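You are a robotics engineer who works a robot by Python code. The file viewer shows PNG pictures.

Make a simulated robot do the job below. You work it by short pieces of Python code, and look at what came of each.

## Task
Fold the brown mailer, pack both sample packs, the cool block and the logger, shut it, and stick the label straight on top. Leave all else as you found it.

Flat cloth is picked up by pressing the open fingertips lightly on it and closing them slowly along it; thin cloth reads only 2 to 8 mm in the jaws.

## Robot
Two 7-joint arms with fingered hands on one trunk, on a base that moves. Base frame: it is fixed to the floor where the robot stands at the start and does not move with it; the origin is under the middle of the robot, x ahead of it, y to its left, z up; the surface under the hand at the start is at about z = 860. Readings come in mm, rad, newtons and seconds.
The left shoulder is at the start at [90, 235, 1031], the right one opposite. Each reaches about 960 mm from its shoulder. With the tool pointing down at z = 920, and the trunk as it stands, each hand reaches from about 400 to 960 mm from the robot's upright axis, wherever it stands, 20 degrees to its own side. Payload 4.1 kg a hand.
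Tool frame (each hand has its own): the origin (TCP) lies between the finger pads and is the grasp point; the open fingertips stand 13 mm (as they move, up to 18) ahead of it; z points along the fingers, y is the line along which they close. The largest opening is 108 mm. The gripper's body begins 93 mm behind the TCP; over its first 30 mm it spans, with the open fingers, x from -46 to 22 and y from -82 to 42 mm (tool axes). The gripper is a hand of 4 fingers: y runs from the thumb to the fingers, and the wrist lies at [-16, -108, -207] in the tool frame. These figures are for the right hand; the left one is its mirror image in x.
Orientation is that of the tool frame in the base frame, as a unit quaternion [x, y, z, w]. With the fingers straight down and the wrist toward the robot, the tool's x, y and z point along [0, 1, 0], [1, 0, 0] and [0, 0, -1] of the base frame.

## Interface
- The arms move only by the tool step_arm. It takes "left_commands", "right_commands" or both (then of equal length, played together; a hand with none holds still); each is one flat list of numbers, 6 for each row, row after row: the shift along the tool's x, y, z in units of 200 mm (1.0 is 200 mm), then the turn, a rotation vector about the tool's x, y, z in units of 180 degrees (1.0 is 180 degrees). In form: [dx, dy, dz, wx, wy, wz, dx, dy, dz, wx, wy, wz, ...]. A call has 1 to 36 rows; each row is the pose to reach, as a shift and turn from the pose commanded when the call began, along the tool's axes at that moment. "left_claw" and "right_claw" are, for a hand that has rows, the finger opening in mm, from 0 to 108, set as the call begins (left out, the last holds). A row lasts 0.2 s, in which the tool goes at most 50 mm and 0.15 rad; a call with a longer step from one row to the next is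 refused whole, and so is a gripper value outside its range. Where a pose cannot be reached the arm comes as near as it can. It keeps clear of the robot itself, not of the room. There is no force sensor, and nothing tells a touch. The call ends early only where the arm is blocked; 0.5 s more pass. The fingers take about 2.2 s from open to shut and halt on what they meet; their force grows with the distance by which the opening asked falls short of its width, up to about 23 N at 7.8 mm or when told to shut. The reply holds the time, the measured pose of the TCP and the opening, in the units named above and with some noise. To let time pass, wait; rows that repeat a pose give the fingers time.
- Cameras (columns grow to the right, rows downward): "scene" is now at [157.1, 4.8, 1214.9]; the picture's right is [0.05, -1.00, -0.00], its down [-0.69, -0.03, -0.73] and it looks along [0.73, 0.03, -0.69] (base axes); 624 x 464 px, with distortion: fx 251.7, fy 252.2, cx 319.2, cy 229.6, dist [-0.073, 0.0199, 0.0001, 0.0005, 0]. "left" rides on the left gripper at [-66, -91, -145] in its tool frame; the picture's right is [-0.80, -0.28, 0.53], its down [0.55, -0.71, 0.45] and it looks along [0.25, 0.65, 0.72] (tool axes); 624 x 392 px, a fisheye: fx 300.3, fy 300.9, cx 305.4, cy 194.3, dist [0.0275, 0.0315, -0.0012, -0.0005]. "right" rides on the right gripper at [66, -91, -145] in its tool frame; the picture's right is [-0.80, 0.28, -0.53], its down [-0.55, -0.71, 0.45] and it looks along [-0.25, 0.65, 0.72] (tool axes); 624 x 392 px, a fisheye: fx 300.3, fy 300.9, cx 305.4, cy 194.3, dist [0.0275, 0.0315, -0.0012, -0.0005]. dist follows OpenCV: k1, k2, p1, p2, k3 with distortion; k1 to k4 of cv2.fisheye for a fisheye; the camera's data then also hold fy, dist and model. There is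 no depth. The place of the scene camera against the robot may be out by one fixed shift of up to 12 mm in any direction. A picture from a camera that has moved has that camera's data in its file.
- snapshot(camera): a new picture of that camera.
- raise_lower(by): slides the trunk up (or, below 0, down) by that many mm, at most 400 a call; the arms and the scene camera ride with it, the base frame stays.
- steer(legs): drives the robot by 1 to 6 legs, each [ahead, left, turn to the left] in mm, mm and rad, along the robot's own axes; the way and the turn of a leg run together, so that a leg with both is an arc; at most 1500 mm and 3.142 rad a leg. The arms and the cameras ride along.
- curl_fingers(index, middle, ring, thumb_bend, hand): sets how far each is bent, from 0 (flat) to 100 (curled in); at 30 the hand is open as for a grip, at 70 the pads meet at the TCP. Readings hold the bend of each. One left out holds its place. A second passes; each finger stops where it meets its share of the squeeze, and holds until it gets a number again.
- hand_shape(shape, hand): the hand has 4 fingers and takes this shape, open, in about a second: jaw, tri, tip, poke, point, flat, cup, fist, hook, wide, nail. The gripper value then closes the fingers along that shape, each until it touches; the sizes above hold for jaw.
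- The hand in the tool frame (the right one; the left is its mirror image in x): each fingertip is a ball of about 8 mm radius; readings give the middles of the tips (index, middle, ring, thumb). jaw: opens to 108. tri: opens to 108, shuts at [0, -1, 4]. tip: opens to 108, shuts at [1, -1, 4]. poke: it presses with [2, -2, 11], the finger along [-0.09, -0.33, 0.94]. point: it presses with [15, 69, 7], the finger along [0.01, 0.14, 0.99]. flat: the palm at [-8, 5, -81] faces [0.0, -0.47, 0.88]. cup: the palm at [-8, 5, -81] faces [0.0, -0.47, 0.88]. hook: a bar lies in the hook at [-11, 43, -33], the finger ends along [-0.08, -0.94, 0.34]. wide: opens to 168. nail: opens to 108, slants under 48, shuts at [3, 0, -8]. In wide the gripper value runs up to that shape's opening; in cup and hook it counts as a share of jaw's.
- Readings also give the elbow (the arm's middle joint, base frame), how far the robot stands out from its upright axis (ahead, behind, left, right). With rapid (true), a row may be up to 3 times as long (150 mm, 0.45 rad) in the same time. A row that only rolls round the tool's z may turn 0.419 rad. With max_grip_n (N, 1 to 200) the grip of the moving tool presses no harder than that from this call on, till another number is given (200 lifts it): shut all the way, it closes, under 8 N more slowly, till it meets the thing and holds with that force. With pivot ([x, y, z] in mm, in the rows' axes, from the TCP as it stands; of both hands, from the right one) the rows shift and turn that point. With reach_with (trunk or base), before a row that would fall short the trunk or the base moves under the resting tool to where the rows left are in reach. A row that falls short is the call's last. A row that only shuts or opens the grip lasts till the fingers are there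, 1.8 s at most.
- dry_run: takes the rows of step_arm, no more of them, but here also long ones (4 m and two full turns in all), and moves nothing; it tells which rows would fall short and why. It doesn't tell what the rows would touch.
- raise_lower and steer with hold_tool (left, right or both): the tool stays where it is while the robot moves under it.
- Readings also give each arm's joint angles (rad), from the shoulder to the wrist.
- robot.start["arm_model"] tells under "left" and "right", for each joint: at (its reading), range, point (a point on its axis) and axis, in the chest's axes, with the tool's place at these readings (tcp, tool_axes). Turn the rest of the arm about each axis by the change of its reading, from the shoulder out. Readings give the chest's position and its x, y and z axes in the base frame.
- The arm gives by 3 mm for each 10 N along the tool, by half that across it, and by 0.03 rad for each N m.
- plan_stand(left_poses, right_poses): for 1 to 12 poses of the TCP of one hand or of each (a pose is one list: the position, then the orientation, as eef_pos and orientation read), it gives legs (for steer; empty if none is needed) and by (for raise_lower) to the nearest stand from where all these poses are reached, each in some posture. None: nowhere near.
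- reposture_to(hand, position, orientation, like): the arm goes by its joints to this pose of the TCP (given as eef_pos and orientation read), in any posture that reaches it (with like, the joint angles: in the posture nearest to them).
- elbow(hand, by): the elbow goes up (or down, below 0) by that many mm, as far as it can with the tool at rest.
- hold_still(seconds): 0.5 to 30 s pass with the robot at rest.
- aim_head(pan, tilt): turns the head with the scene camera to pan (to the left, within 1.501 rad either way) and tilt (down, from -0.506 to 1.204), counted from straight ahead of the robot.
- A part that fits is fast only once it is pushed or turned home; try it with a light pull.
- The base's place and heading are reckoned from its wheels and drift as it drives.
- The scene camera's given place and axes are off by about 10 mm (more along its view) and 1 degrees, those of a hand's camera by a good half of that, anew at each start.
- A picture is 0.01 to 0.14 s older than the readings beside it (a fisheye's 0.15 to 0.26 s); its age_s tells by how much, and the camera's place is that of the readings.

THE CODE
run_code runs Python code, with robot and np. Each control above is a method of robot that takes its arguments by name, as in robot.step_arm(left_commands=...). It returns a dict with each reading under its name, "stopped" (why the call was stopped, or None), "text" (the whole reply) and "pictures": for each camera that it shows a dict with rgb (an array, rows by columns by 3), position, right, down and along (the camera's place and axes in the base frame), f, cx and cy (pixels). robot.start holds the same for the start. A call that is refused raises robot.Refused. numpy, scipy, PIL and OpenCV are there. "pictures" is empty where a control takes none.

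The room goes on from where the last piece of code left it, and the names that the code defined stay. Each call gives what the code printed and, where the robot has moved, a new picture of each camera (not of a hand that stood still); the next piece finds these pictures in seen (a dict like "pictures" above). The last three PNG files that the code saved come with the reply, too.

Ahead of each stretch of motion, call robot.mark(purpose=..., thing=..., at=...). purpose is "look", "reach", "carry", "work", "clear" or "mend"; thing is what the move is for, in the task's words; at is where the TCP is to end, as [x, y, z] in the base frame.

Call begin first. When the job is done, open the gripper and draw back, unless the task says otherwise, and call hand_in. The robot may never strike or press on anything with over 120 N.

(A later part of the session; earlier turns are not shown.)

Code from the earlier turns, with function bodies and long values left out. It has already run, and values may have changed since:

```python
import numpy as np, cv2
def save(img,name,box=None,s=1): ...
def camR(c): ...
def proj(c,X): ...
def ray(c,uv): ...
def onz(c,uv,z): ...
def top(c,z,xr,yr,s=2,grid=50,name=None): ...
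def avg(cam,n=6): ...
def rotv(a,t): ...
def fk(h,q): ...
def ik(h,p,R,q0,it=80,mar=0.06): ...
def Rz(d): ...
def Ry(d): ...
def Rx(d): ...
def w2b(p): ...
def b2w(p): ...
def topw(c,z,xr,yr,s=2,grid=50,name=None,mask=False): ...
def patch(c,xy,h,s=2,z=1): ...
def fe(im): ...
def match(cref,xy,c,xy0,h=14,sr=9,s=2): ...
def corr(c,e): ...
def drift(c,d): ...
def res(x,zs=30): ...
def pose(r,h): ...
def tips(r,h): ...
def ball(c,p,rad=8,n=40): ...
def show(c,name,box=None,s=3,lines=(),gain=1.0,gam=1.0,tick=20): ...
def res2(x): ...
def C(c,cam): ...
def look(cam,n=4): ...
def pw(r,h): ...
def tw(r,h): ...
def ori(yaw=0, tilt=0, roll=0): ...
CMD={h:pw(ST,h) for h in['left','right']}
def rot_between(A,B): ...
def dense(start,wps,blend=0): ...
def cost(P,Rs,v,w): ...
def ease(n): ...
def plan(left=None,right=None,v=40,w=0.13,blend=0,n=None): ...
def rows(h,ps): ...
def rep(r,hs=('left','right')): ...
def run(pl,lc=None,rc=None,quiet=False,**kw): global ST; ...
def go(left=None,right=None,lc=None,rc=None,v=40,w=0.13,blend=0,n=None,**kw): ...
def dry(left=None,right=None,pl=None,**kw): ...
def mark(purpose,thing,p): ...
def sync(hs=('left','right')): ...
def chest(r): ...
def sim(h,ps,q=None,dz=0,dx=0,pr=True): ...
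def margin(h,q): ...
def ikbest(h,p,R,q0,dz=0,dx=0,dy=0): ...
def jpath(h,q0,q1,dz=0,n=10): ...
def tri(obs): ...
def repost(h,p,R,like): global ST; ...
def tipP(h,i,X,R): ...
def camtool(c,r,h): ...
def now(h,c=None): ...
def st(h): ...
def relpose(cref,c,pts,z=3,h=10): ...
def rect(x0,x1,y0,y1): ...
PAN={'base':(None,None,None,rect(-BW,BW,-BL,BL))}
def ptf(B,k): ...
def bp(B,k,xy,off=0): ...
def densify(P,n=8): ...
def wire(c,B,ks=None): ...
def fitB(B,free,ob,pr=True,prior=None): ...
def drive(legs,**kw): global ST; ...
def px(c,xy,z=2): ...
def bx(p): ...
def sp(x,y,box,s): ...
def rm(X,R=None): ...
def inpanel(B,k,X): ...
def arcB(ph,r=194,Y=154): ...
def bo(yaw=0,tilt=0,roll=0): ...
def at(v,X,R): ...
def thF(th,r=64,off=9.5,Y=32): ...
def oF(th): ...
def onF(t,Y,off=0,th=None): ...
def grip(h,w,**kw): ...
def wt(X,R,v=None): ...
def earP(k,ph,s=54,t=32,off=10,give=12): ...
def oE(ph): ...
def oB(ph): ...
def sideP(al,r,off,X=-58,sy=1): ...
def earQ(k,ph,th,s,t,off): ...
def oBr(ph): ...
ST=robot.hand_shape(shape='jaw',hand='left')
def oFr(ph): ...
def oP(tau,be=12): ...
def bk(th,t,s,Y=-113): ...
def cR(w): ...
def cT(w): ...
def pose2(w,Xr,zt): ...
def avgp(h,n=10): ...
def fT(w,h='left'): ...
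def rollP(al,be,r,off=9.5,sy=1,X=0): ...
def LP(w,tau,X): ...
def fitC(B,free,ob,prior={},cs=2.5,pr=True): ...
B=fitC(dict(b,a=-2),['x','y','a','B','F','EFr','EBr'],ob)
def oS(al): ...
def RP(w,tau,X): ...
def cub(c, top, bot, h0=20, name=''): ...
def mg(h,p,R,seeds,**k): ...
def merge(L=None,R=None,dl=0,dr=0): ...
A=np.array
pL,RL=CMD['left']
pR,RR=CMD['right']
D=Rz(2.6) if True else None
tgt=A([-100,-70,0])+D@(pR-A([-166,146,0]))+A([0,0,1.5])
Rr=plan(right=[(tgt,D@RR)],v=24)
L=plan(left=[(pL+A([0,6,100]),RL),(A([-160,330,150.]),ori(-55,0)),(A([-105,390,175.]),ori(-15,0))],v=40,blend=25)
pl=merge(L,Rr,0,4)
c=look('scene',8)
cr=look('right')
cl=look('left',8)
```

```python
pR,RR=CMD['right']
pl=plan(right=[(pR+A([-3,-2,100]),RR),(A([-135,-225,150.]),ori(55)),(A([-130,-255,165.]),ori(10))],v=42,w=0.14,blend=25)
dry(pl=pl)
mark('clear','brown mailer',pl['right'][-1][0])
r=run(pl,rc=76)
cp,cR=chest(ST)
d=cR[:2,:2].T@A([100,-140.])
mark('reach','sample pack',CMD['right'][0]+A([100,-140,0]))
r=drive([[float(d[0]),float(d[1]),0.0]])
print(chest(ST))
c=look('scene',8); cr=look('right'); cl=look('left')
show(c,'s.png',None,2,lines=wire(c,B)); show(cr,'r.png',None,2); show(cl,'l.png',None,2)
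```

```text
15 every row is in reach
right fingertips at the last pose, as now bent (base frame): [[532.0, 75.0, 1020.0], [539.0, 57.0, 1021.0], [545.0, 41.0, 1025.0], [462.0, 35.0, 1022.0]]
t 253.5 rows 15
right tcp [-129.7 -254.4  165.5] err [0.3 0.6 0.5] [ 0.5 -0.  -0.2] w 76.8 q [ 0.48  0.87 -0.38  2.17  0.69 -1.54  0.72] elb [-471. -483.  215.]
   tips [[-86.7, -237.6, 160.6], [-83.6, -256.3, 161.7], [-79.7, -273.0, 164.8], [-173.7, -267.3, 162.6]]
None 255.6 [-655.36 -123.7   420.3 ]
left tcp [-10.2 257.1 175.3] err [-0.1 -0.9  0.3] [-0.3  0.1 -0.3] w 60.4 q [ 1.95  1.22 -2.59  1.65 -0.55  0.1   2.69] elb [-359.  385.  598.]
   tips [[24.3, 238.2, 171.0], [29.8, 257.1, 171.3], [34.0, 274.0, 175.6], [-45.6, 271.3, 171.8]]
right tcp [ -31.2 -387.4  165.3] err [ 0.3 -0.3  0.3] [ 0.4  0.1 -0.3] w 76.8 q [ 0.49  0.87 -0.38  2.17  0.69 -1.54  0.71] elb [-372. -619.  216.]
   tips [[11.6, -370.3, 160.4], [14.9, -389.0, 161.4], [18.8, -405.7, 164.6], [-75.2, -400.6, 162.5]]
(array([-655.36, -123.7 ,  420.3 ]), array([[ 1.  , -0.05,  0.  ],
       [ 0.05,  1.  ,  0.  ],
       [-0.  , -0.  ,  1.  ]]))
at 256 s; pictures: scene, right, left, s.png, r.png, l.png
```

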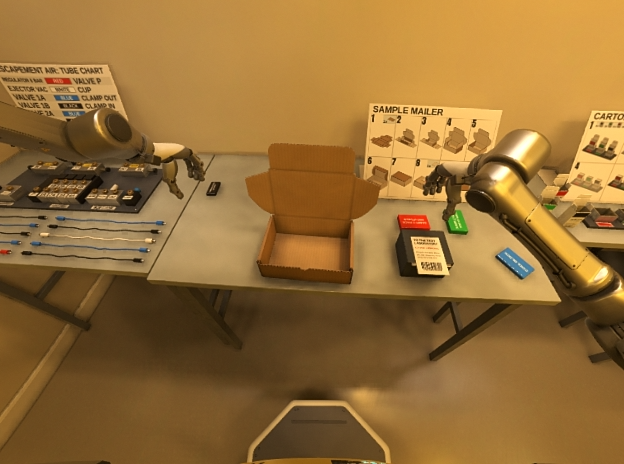

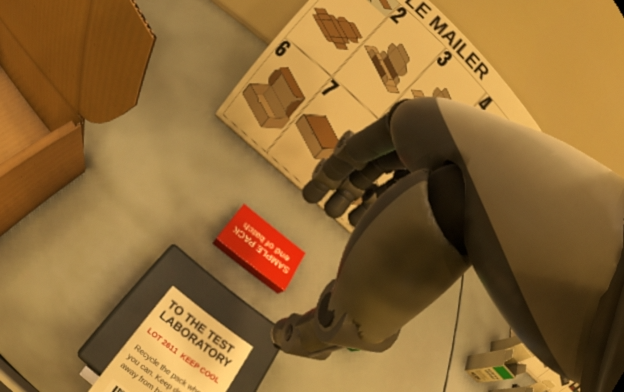

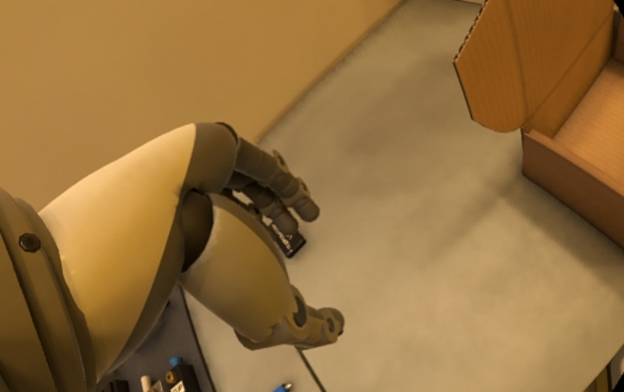

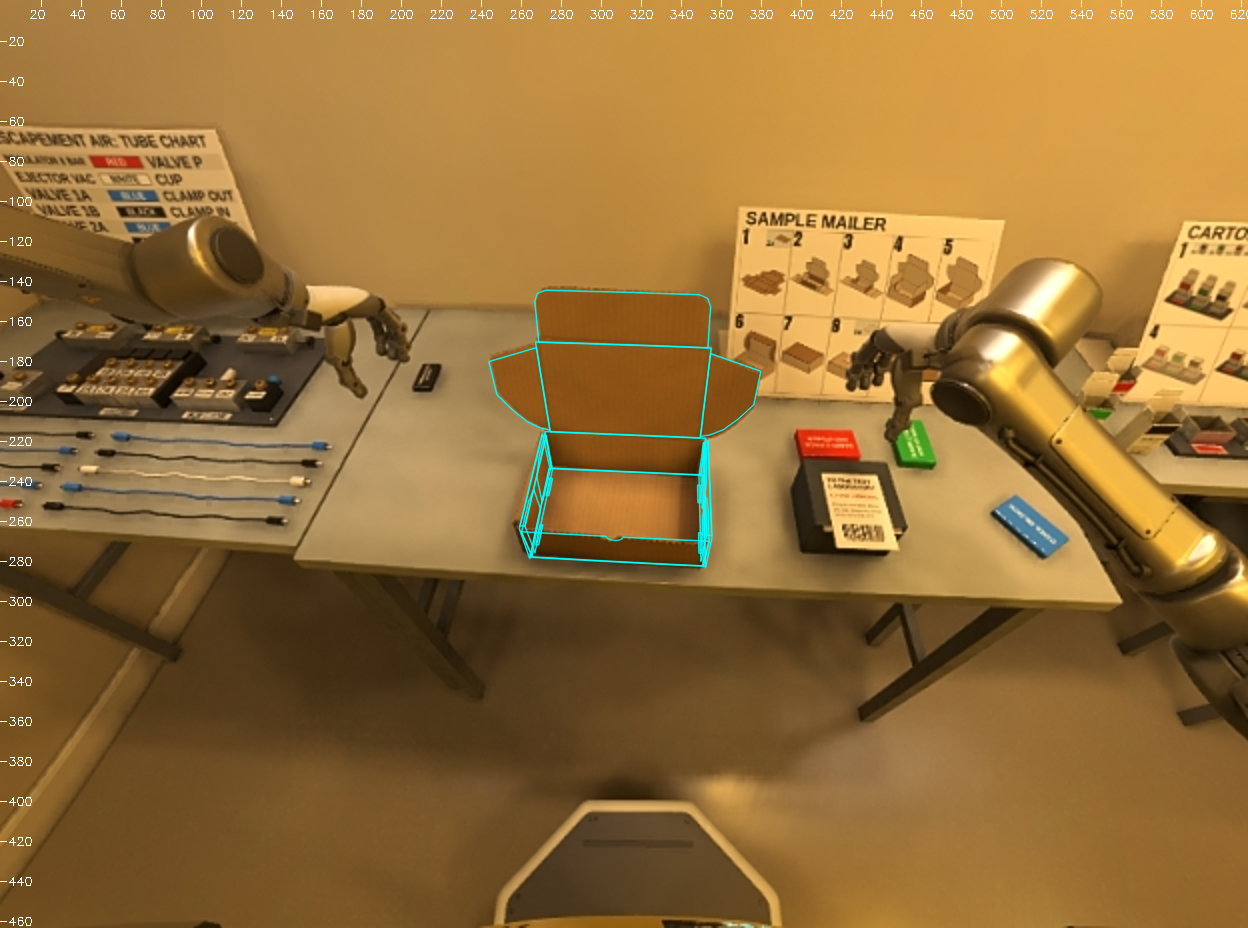

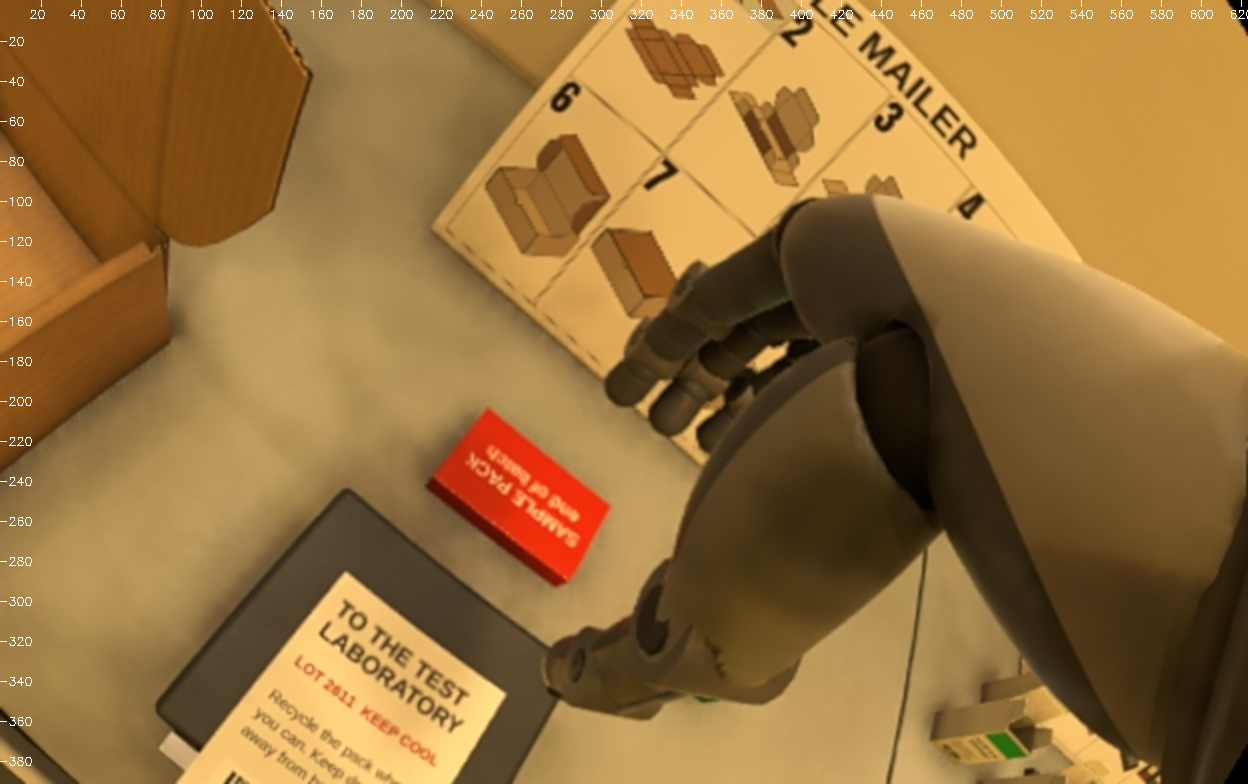

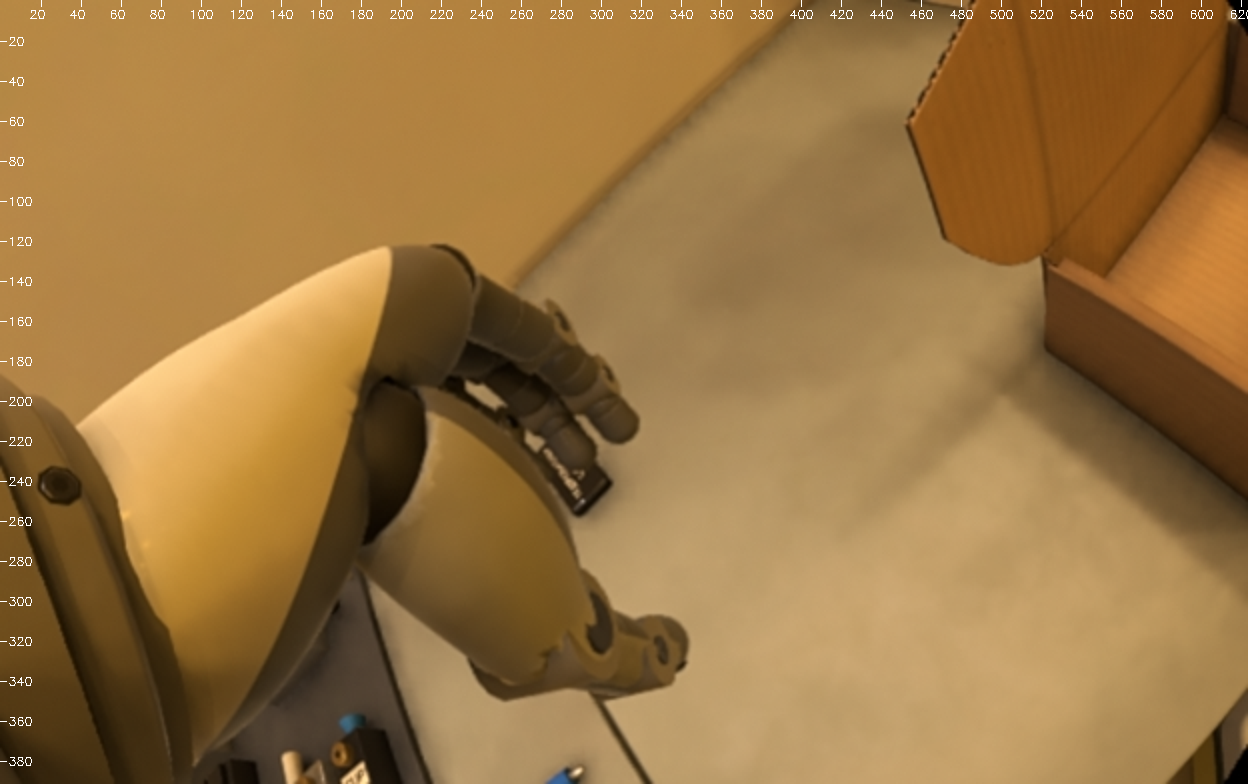

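```python
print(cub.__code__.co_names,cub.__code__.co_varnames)
o=cub(cr,[(243.3,203.5),(304.5,252.7),(282.5,289.5),(213,237.5)],{2:(278.5,293.5),3:(212.5,242.5)},16,'red');print(o)
def cubw(o,z0=0):
    x,y,a,l,w,h=o; R=Rz(a); P=[A([x,y,0])+R@A([sx*l/2,sy*w/2,0]) for sx,sy in[(1,1),(1,-1),(-1,-1),(-1,1)]]
    return [A(P+[P[0]])+A([0,0,z0+h]),A(P+[P[0]])+A([0,0,z0])]
print(type(wire(c,B)),type(wire(c,B)[0]),np.shape(wire(c,B)[0]))
show(c,'s.png',(235,135,385,295),7,gam=0.7,tick=10)
show(c,'s2.png',(385,200,545,290),8,gam=0.8,tick=10)
show(cr,'r.png',(200,190,320,300),8,tick=10)
```

```text
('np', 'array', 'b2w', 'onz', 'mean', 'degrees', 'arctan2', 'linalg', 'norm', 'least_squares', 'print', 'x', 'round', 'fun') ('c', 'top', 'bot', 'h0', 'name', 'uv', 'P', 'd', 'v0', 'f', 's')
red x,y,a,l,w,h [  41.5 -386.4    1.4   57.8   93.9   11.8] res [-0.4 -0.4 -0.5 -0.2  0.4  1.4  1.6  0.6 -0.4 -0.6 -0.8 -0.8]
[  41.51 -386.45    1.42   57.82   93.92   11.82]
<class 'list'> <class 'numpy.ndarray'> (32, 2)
at 256 s; pictures: s.png, s2.png, r.png
```

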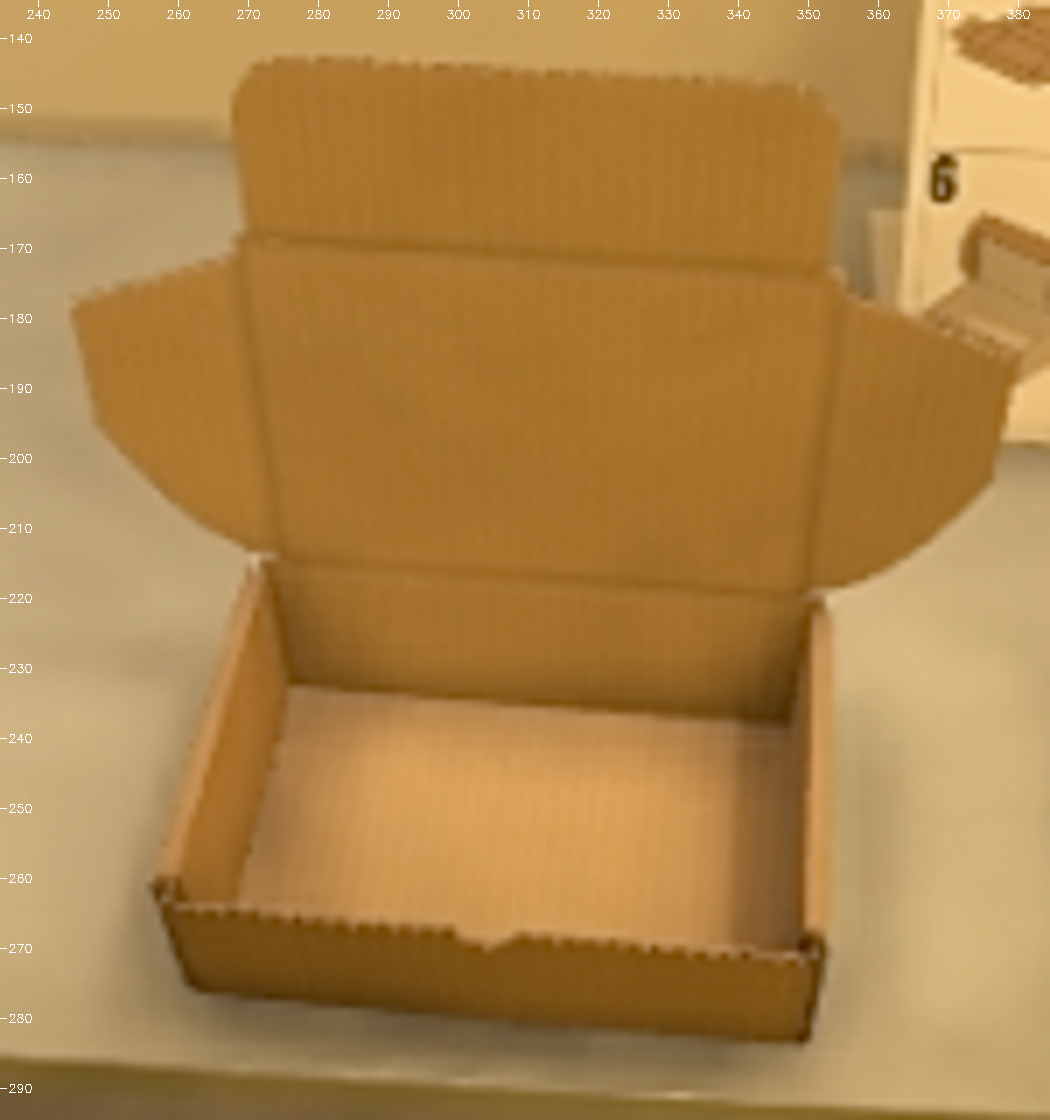

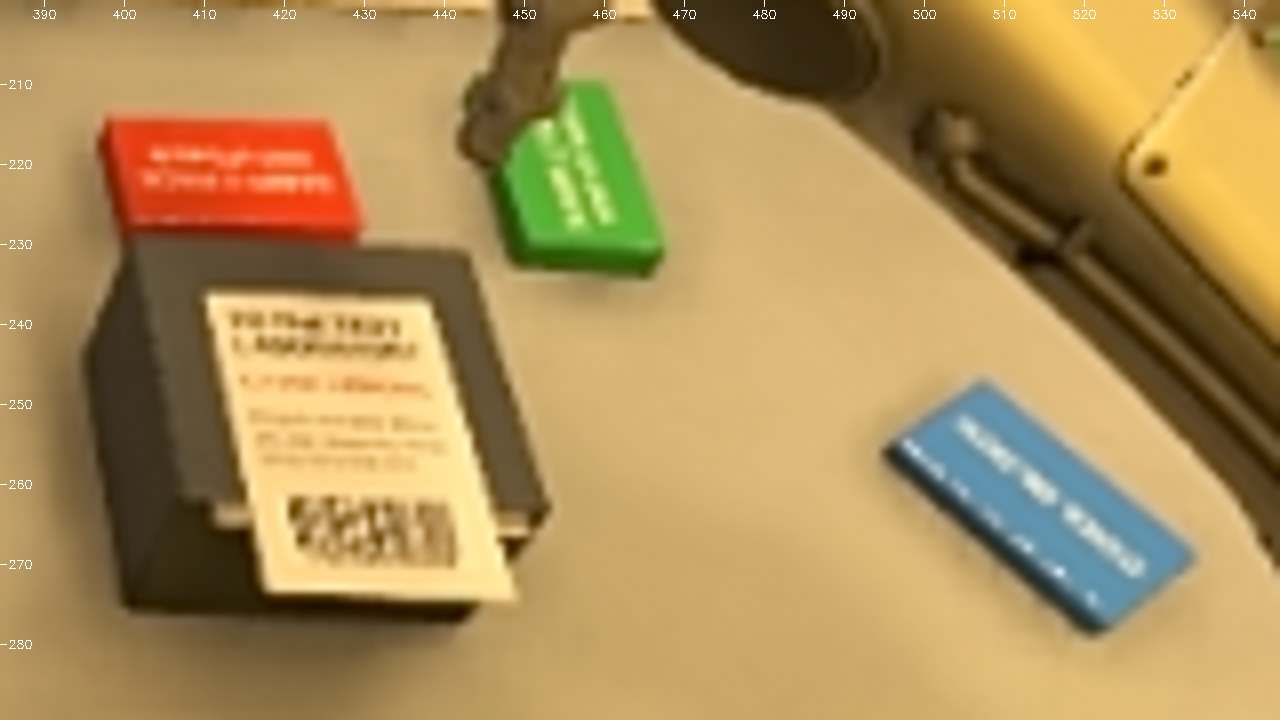

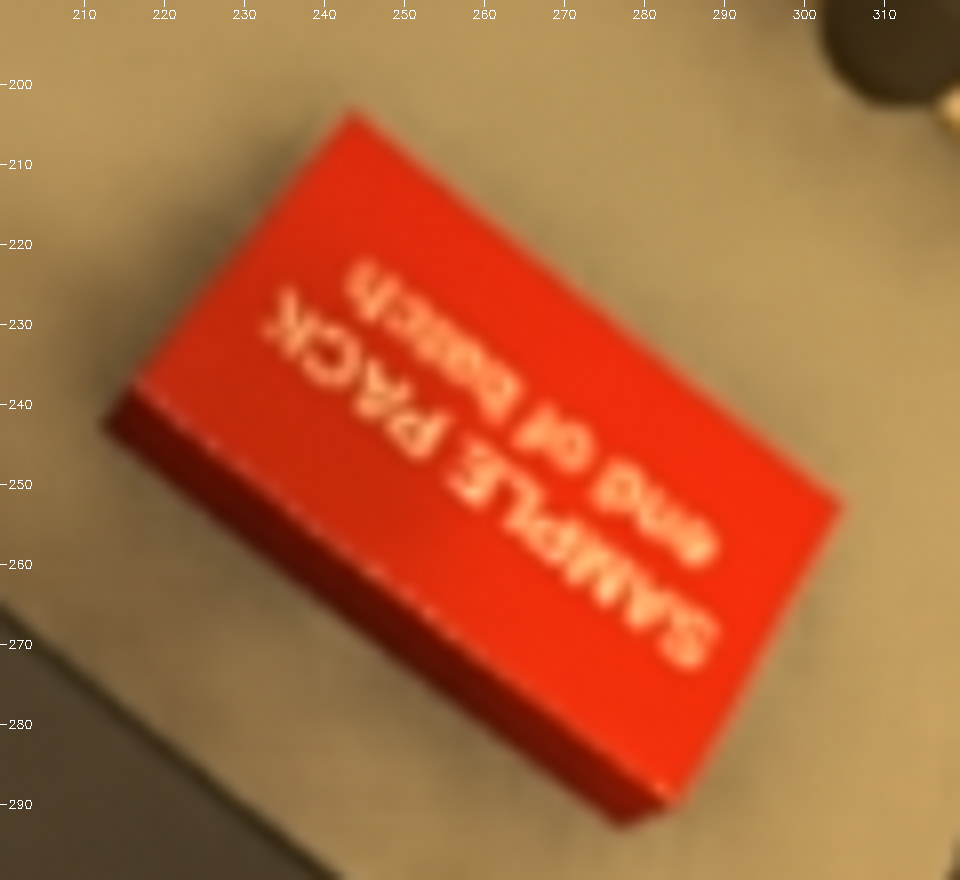

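```python
o=cub(cr,[(243.6,202.8),(305,252.3),(283.8,289.6),(216.2,237)],{2:(277.3,293.2),3:(211.8,242.6)},16,'red r')
o2=cub(c,[(398,214.2),(425.5,214.8),(430,227.5),(401,227.2)],{0:(396.8,218)},16,'red s')
o3=cub(c,[(443.8,209.3),(460.2,209.5),(467.5,231),(450,230.2)],{2:(465.3,234),3:(448,233)},16,'grn s')
o4=cub(c,[(507.6,246.8),(534,268.8),(523,277.3),(496.2,254.3)],{2:(521,279),3:(494.7,256.7)},12,'coo s')
for k in PAN: print(k,PAN[k] if not isinstance(PAN[k],np.ndarray) else PAN[k].round(1).tolist())
```

```text
red r x,y,a,l,w,h [  39.8 -386.3    1.3   55.8   92.3   17.3] res [ 0.2  0.  -0.2 -0.   0.4  0.3 -0.1  0.1 -0.2 -0.3 -0.  -0.1]
red s x,y,a,l,w,h [  40.9 -386.3    2.1   54.2   90.3   17.6] res [-0.   0.1  0.1 -0.  -0.1  0.1  0.1 -0.1 -0.1 -0. ]
grn s x,y,a,l,w,h [  56.3 -524.7   -2.2   91.1   54.8   15.4] res [-0.2 -0.4 -0.2  0.6  0.1  0.1  0.1 -0.4  0.1  0.2  0.2 -0.1]
coo s x,y,a,l,w,h [ -92.9 -660.3  -57.4   54.8   87.5    9.9] res [-0.1  0.1  0.1 -0.1  0.   0.   0.2  0.2 -0.1  0.1 -0.1 -0.3]
base (None, None, None, [(-77, -118), (77, -118), (77, 118), (-77, 118)])
F ('base', (-77, 0), (0, 1), [(-77, -114.7), (-77, 114.7), (-152.5, 114.7), (np.float64(-152.5), np.float64(10.5)), (np.float64(-147.25), np.float64(9.093266739736606)), (np.float64(-143.4067332602634), np.float64(5.250000000000001)), (np.float64(-142.0), np.float64(6.429395695523604e-16)), (np.float64(-143.4067332602634), np.float64(-5.249999999999997)), (np.float64(-147.25), np.float64(-9.093266739736604)), (np.float64(-152.5), np.float64(-10.5)), (-152.5, -114.7)])
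B ('base', (77, 0), (0, -1), [(77, -114.7), (154, -114.7), (154, 114.7), (77, 114.7)])
L ('B', (154, 0), (0, -1), [(154, -107), (303, -107), (303, 107), (154, 107)])
T ('L', (303, 0), (0, -1), [(303, -103), (303, 103), (356, 101), (366, 97), (370, 87), (370, -87), (366, -97), (356, -101)])
EFl ('F', (0, 114.7), (1, 0), [(-80.5, 114.7), (-81, 182), (-85, 186), (-135, 186), (-148, 161), (-151, 114.7)])
EBl ('B', (0, 114.7), (1, 0), [(80.5, 114.7), (81, 182), (85, 186), (135, 186), (149, 161), (151, 114.7)])
Sl ('base', (0, 118), (1, 0), [(-79.5, 118), (79.5, 118), (79.5, 193.5), (-79.5, 193.5)])
Pl ('Sl', (0, 193.5), (1, 0), [(-75.5, 193.5), (75.5, 193.5), (75.5, 199.8), (-75.5, 199.8)])
Il ('Pl', (0, 199.8), (1, 0), [(-75.5, 199.8), (75.5, 199.8), (72, 271.8), (54, 271.8), (54, 274.3), (29, 274.3), (29, 271.8), (-29, 271.8), (-29, 274.3), (-54, 274.3), (-54, 271.8), (-72, 271.8)])
Wl ('L', (0, 107), (1, 0), [(157, 107), (161, 121), (172, 138), (192, 155), (218, 172), (272, 172), (295, 107)])
EFr ('F', (0, -114.7), (-1, 0), [(-80.5, -114.7), (-81, -182), (-85, -186), (-135, -186), (-148, -161), (-151, -114.7)])
EBr ('B', (0, -114.7), (-1, 0), [(80.5, -114.7), (81, -182), (85, -186), (135, -186), (149, -161), (151, -114.7)])
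Sr ('base', (0, -118), (-1, 0), [(-79.5, -118), (79.5, -118), (79.5, -193.5), (-79.5, -193.5)])
Pr ('Sr', (0, -193.5), (-1, 0), [(-75.5, -193.5), (75.5, -193.5), (75.5, -199.8), (-75.5, -199.8)])
Ir ('Pr', (0, -199.8), (-1, 0), [(-75.5, -199.8), (75.5, -199.8), (72, -271.8), (54, -271.8), (54, -274.3), (29, -274.3), (29, -271.8), (-29, -271.8), (-29, -274.3), (-54, -274.3), (-54, -271.8), (-72, -271.8)])
Wr ('L', (0, -107), (-1, 0), [(157, -107), (161, -121), (172, -138), (192, -155), (218, -172), (272, -172), (295, -107)])
at 256 s; pictures: none, as the robot has not moved
```

```python
ob=[(c,'base',(76,110.7),(275.7,232.3)),(c,'base',(76,-110.7),(347.6,237.8)),(c,'base',(-79,119),(262.3,275.5)),(c,'base',(-79,-119),(350,283)),
(c,'L',(303,107),(269.8,168)),(c,'L',(303,-107),(354.8,173.4)),(c,'L',(154,107),(274.7,214.3)),(c,'L',(154,-107),(350.3,219.7)),
(c,'Wl',(272,172),(244.5,178)),(c,'Wr',(272,-172),(380.5,186)),(cl,'Wl',(272,172),(452.5,61)),(cl,'Wl',(218,172),(471,118)),(cr,'Wr',(272,-172),(155.5,37)),(cr,'Wr',(218,-172),(137,103.5)),
(c,'F',(-152.5,114.7),(259,263.6)),(c,'F',(-152.5,-114.7),(351.5,271))]
res=fitC(B,['x','y','a','F','B','L','Wl','Wr'],ob)
print(res if not isinstance(res,dict) else {k:round(float(v),1) for k,v in res.items()})
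print({k:round(float(v),1) for k,v in B.items()})
```

```text
{'x': -95.6, 'y': -65.3, 'a': -2.1, 'F': 83.1, 'B': 87.5, 'L': -3.1, 'Wl': 0.7, 'Wr': 1.2} z 1.8 cam [('scene', array([0.4, 1.5, 0.4])), ('left', array([-0.7, -0.7, -0.1])), ('right', array([ 0.2, -0.7,  0.2]))] res [ 1.  -0.2  0.8 -0.5  0.2  0.3  0.3  0.4 -1.7  0.5  0.3 -0.   0.2 -0.3 -0.8 -0.5  0.5  0.  -0.5  0.1  0.1  0.  -0.  -0.   0.5  0.1 -0.6 -0.  -0.9 -0.2 -0.1  0.1]
{'F': 83.1, 'B': 87.5, 'L': -3.1, 'T': -3.0, 'EFl': 90.0, 'EBl': 90.0, 'Sl': 90.0, 'Pl': 90.0, 'Il': 90.0, 'Wl': 0.7, 'EFr': 90.0, 'EBr': 90.0, 'Sr': 90.0, 'Pr': 90.0, 'Ir': 90.0, 'Wr': 1.2, 'x': -95.6, 'y': -65.3, 'a': -2.1, 'z': 1.8, 'pitch': 0.0, 'roll': 0.0}
{'F': 84.9, 'B': 85.8, 'L': 0.0, 'T': -3.0, 'EFl': 90.0, 'EBl': 90.0, 'Sl': 90.0, 'Pl': 90.0, 'Il': 90.0, 'Wl': 0.0, 'EFr': 90.0, 'EBr': 90.0, 'Sr': 90.0, 'Pr': 90.0, 'Ir': 90.0, 'Wr': 0.0, 'x': -100.0, 'y': -70.0, 'a': 0.0, 'z': 1.8, 'pitch': 0.0, 'roll': 0.0}
at 256 s; pictures: none, as the robot has not moved
```

```python
B=res
pLm=pw(ST,'left'); print(pLm)
pLw,RLw=CMD['left']
def toolgrid(c,p,R,x=0,ys=range(-120,101,20),zs=range(-140,21,20)):
    L=[]
    for y in ys: L.append(A([proj(c,w2b(p+R@A([x,y,z]))) for z in zs]).reshape(-1,2))
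    for z in zs: L.append(A([proj(c,w2b(p+R@A([x,y,z]))) for y in ys]).reshape(-1,2))
    return L
show(c,'s.png',(140,130,220,210),14,lines=toolgrid(c,pLw,RLw,4),gam=0.7,tick=10)
print(proj(c,w2b(pLw+RLw@A([4,0,0]))),proj(c,w2b(pLw+RLw@A([4,-60,0]))),proj(c,w2b(pLw+RLw@A([4,-60,-60]))))
```

```text
(array([-10.19, 257.1 , 175.3 ]), array([[ 0.26,  0.97, -0.  ],
       [ 0.97, -0.26, -0.01],
       [-0.01,  0.  , -1.  ]]))
[[187.63 185.2 ]] [[173.03 200.08]] [[162.1  181.53]]
at 256 s; pictures: s.png
```

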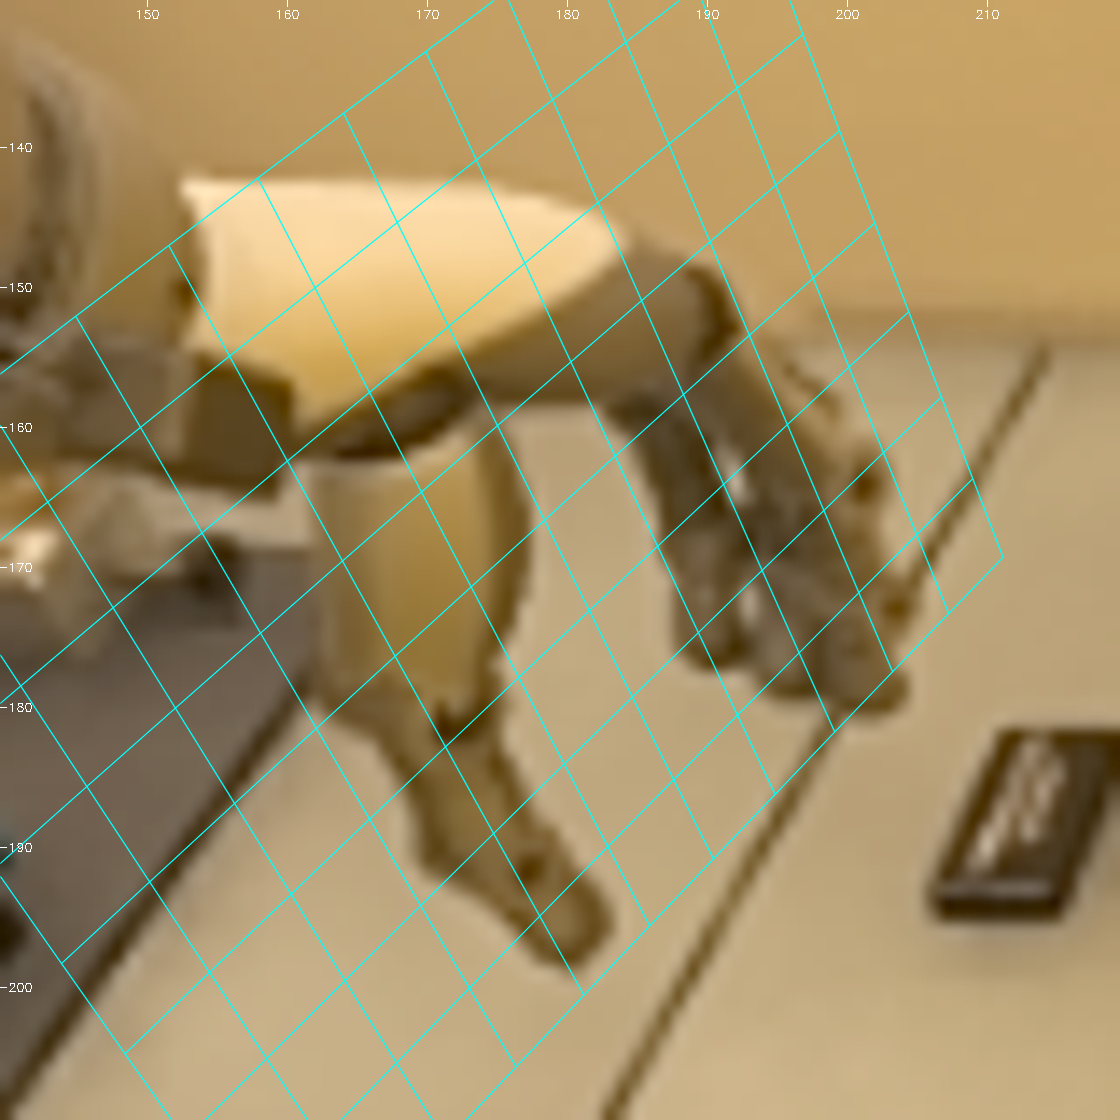

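```python
Rg=ori(1.5); pg=at((-4,0,0),A([40,-386.3,12.5]),Rg) if False else A([40,-386.3,12.5])-Rg@A([-4,0,0])
print(pg)
pl=plan(right=[(pg+A([-6,0,85]),Rg),(pg+A([0,0,25]),Rg),(pg,Rg)],v=36,blend=20)
for p,R in pl['right']: print(p.round())
dry(pl=pl)
mark('reach','sample pack (red)',pg)
r=run(pl)
cr=look('right'); show(cr,'r.png',None,2)
```

```text
[  39.9 -382.3   12.5]
[ -18. -386.  151.]
[   6. -384.  126.]
[  29. -383.  100.]
[  37. -382.   66.]
[  40. -382.   32.]
[  40. -382.   12.]
6 every row is in reach
right fingertips at the last pose, as now bent (base frame): [[732.0, -23.0, 868.0], [735.0, -42.0, 869.0], [739.0, -58.0, 873.0], [645.0, -55.0, 870.0]]
t 257.1 rows 6
right tcp [  41.4 -380.3   13.1] err [1.6 2.  0.6] [ 0.5 -0.  -0.2] w 76.6 q [ 0.47  0.66 -0.55  1.72  0.4  -1.24  0.74] elb [-371. -556.  161.]
   tips [[86.4, -370.0, 8.2], [86.8, -389.0, 9.3], [88.2, -406.1, 12.4], [-4.0, -386.7, 10.2]]
at 257 s; pictures: scene, right, r.png
```

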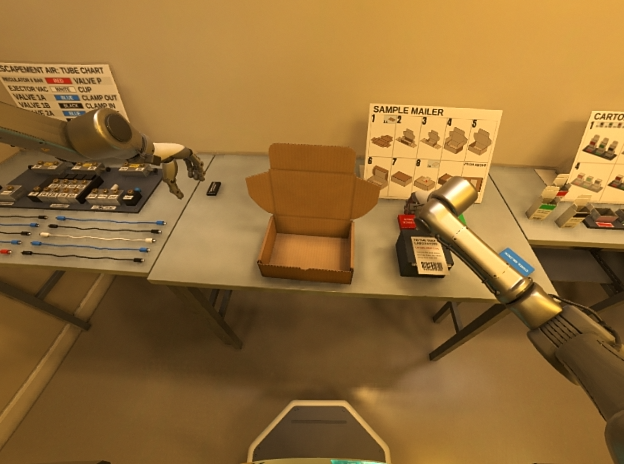

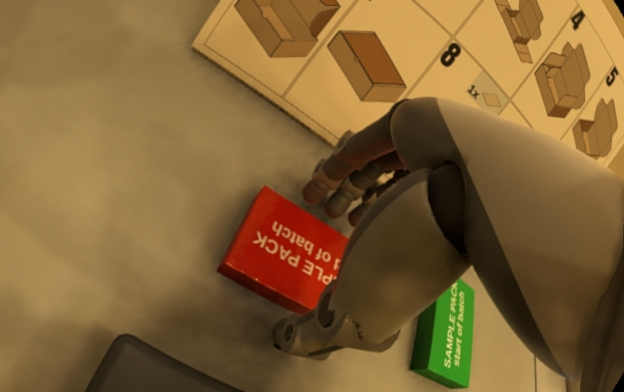

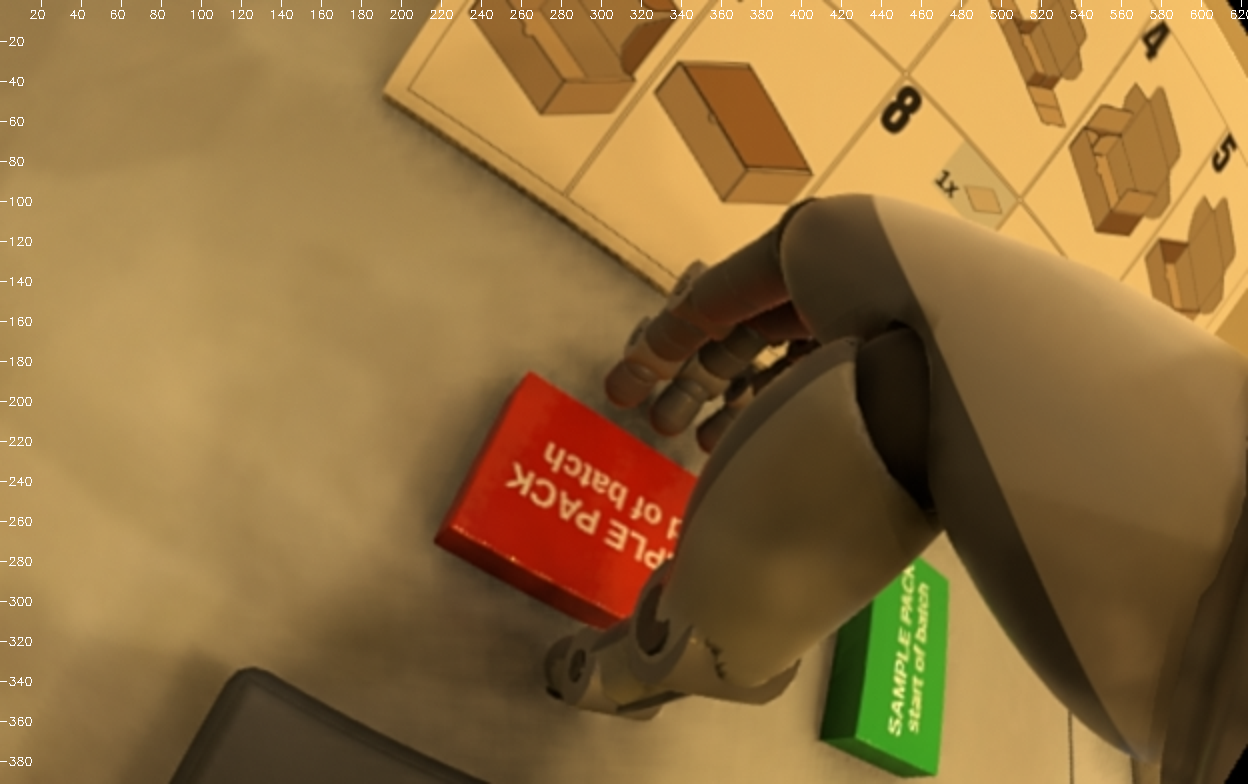

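```python
r=go(right=[CMD['right']],rc=0,n=1,max_grip_n=12)
print(r['right_fingertips'])
def inbox(Xc,Yc,z,R,v=(-4,0,0)): return bx((Xc,Yc,0))*A([1,1,0])+A([0,0,z])-R@A(v)
Rp=bo(90); pp=inbox(8,40,16,Rp); print(pp)
wp=[(pg+A([0,0,70]),Rg),(A([-10,-365,125.]),ori(12)),(A([-105,-290,135.]),ori(45)),(A([-110,-150,130.]),ori(78)),(pp+A([-6,0,100]),Rp),(pp+A([0,0,30]),Rp),(pp,Rp)]
pl=plan(right=wp,v=42,w=0.14,blend=25)
for p,R in pl['right']: print(p.round(),np.degrees(np.arctan2(R[1,1],R[0,1])).round())
dry(pl=pl)
q=sim('right',pl['right'],A(ST['right_joint angles']),pr=False);print(q)
```

```text
t 258.4 rows 1
right tcp [  41.3 -380.3   13.3] err [1.5 2.  0.8] [ 0.6 -0.1 -0.2] w 53.6 q [ 0.47  0.66 -0.55  1.73  0.4  -1.24  0.74] elb [-370. -555.  160.]
   tips [[74.0, -370.7, 8.3], [74.8, -389.5, 9.3], [74.4, -408.1, 13.2], [4.4, -385.1, 9.6]]
[[8.8, 32.9, 5.2], [-10.0, 33.2, 4.0], [-28.5, 32.4, -0.1], [-4.0, -37.1, 3.6]]
[-90.18 -25.43  16.  ]
[  40. -382.   27.] 2.0
[  40. -382.   57.] 2.0
[  26. -378.   94.] 4.0
[  -4. -366.  118.] 11.0
[ -28. -351.  127.] 18.0
[ -51. -333.  129.] 26.0
[ -73. -315.  132.] 34.0
[ -94. -297.  134.] 42.0
[-105. -272.  134.] 49.0
[-107. -239.  133.] 57.0
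[-108. -206.  132.] 65.0
[-109. -173.  131.] 72.0
[-108. -138.  129.] 79.0
[-104.  -98.  124.] 82.0
[-100.  -58.  120.] 85.0
[-95. -26. 101.] 88.0
[-92. -25.  61.] 88.0
[-90. -25.  30.] 88.0
[-90. -25.  16.] 88.0
19 every row is in reach
right fingertips at the last pose, as now bent (base frame): [[484.0, 318.0, 874.0], [503.0, 321.0, 875.0], [520.0, 324.0, 879.0], [507.0, 250.0, 875.0]]
(array([ 0.8 ,  0.37, -0.92,  1.69,  1.07, -1.17, -0.32]), np.float64(0.24997954810844622))
at 258 s; pictures: scene, right
```

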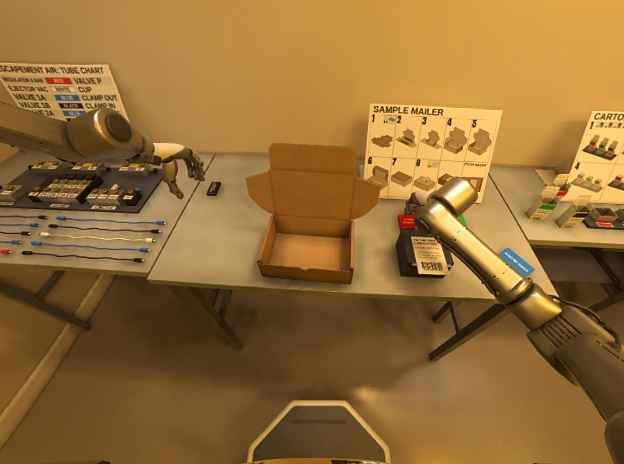

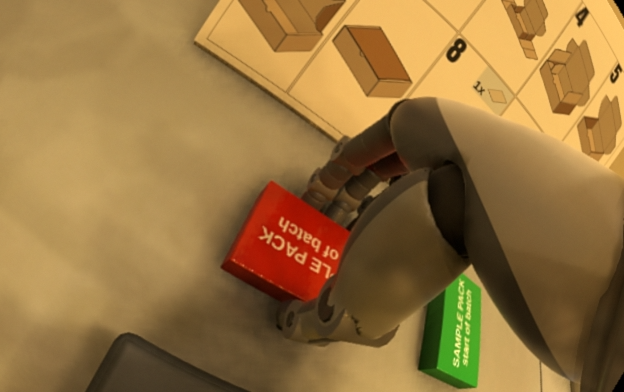

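```python
mark('carry','sample pack (red)',pp)
r=run(pl)
c=look('scene'); cr=look('right'); cl=look('left')
show(c,'s.png',(235,135,385,295),6,gam=0.7,tick=10); show(cr,'r.png',None,2,gam=0.8)
```

```text
t 263.4 rows 19
right tcp [-88.4 -26.1  16.8] err [ 1.8 -0.7  0.8] [ 0.1 -0.2 -0.3] w 49.2 q [ 0.8   0.38 -0.93  1.71  1.06 -1.16 -0.3 ] elb [-268. -419.  183.]
   tips [[-95.5, 6.1, 11.0], [-76.9, 4.6, 13.1], [-58.5, 5.0, 17.1], [-86.3, -61.3, 14.0]]
at 263 s; pictures: scene, right, s.png, r.png
```

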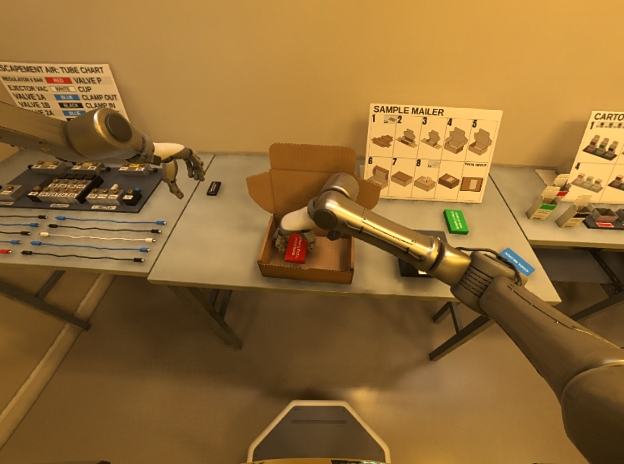

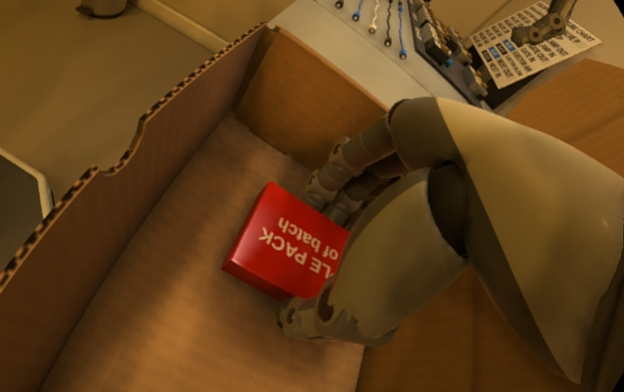

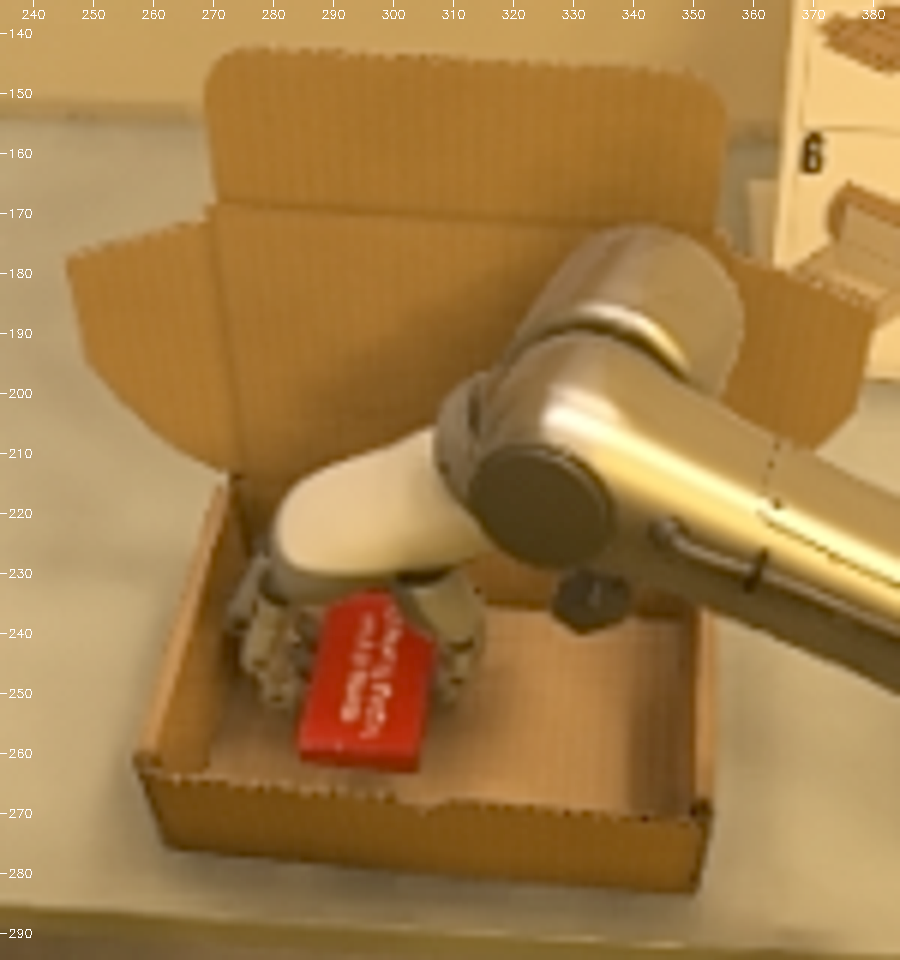

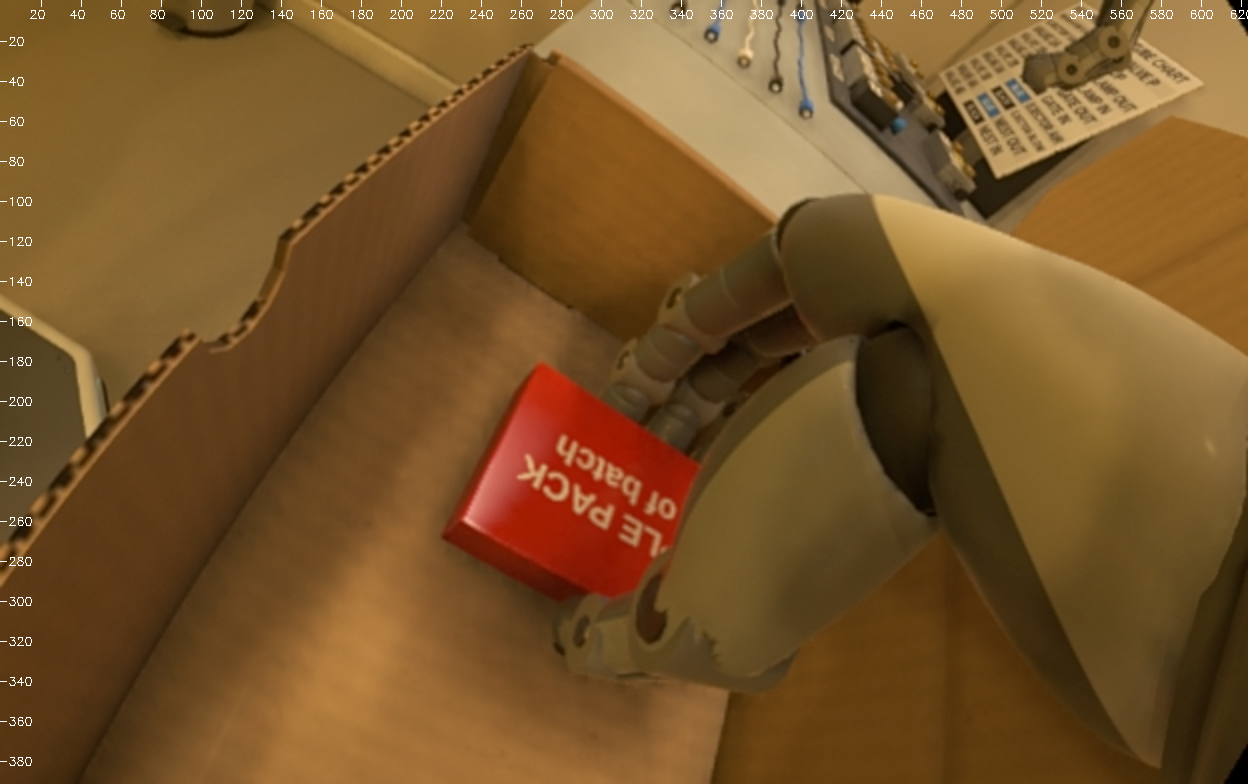

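```python
Rg=ori(87.8); pg=A([55.5,-525,12.5])-Rg@A([-4,0,0]); print(pg)
wp=[(pp+A([-4,0,40]),Rp),(pp+A([-14,-5,105]),Rp),(A([-112,-160,135.]),Rp),(A([-100,-300,140.]),Rp),(pg+A([-15,15,100]),Rg),(pg+A([0,0,30]),Rg),(pg,Rg)]
pl=plan(right=wp,v=46,w=0.14,blend=25)
pl['right']=[CMD['right']]*2+pl['right']
print(len(pl['right']))
dry(pl=pl)
mark('reach','sample pack (green)',pg)
r=run(pl,rc=76)
c=look('scene'); cr=look('right')
show(c,'s.png',(235,135,385,295),6,gam=0.7,tick=10,lines=wire(c,B)); show(cr,'r.png',None,2,gam=0.8)
```

```text
[  51.5  -524.85   12.5 ]
20
20 every row is in reach
right fingertips at the last pose, as now bent (base frame): [[712.0, -149.0, 867.0], [731.0, -146.0, 868.0], [749.0, -143.0, 872.0], [733.0, -213.0, 869.0]]
t 269.0 rows 20
right tcp [  51.5 -526.4   13.1] err [ 0.  -1.5  0.6] [ 0.6  0.1 -0.1] w 77.9 q [ 0.85  0.8  -0.49  0.81  1.64 -1.52 -1.53] elb [-271. -564.  282.]
   tips [[44.0, -479.9, 9.0], [63.7, -480.5, 9.7], [81.7, -482.0, 13.6], [54.4, -572.2, 9.7]]
at 269 s; pictures: scene, right, s.png, r.png
```

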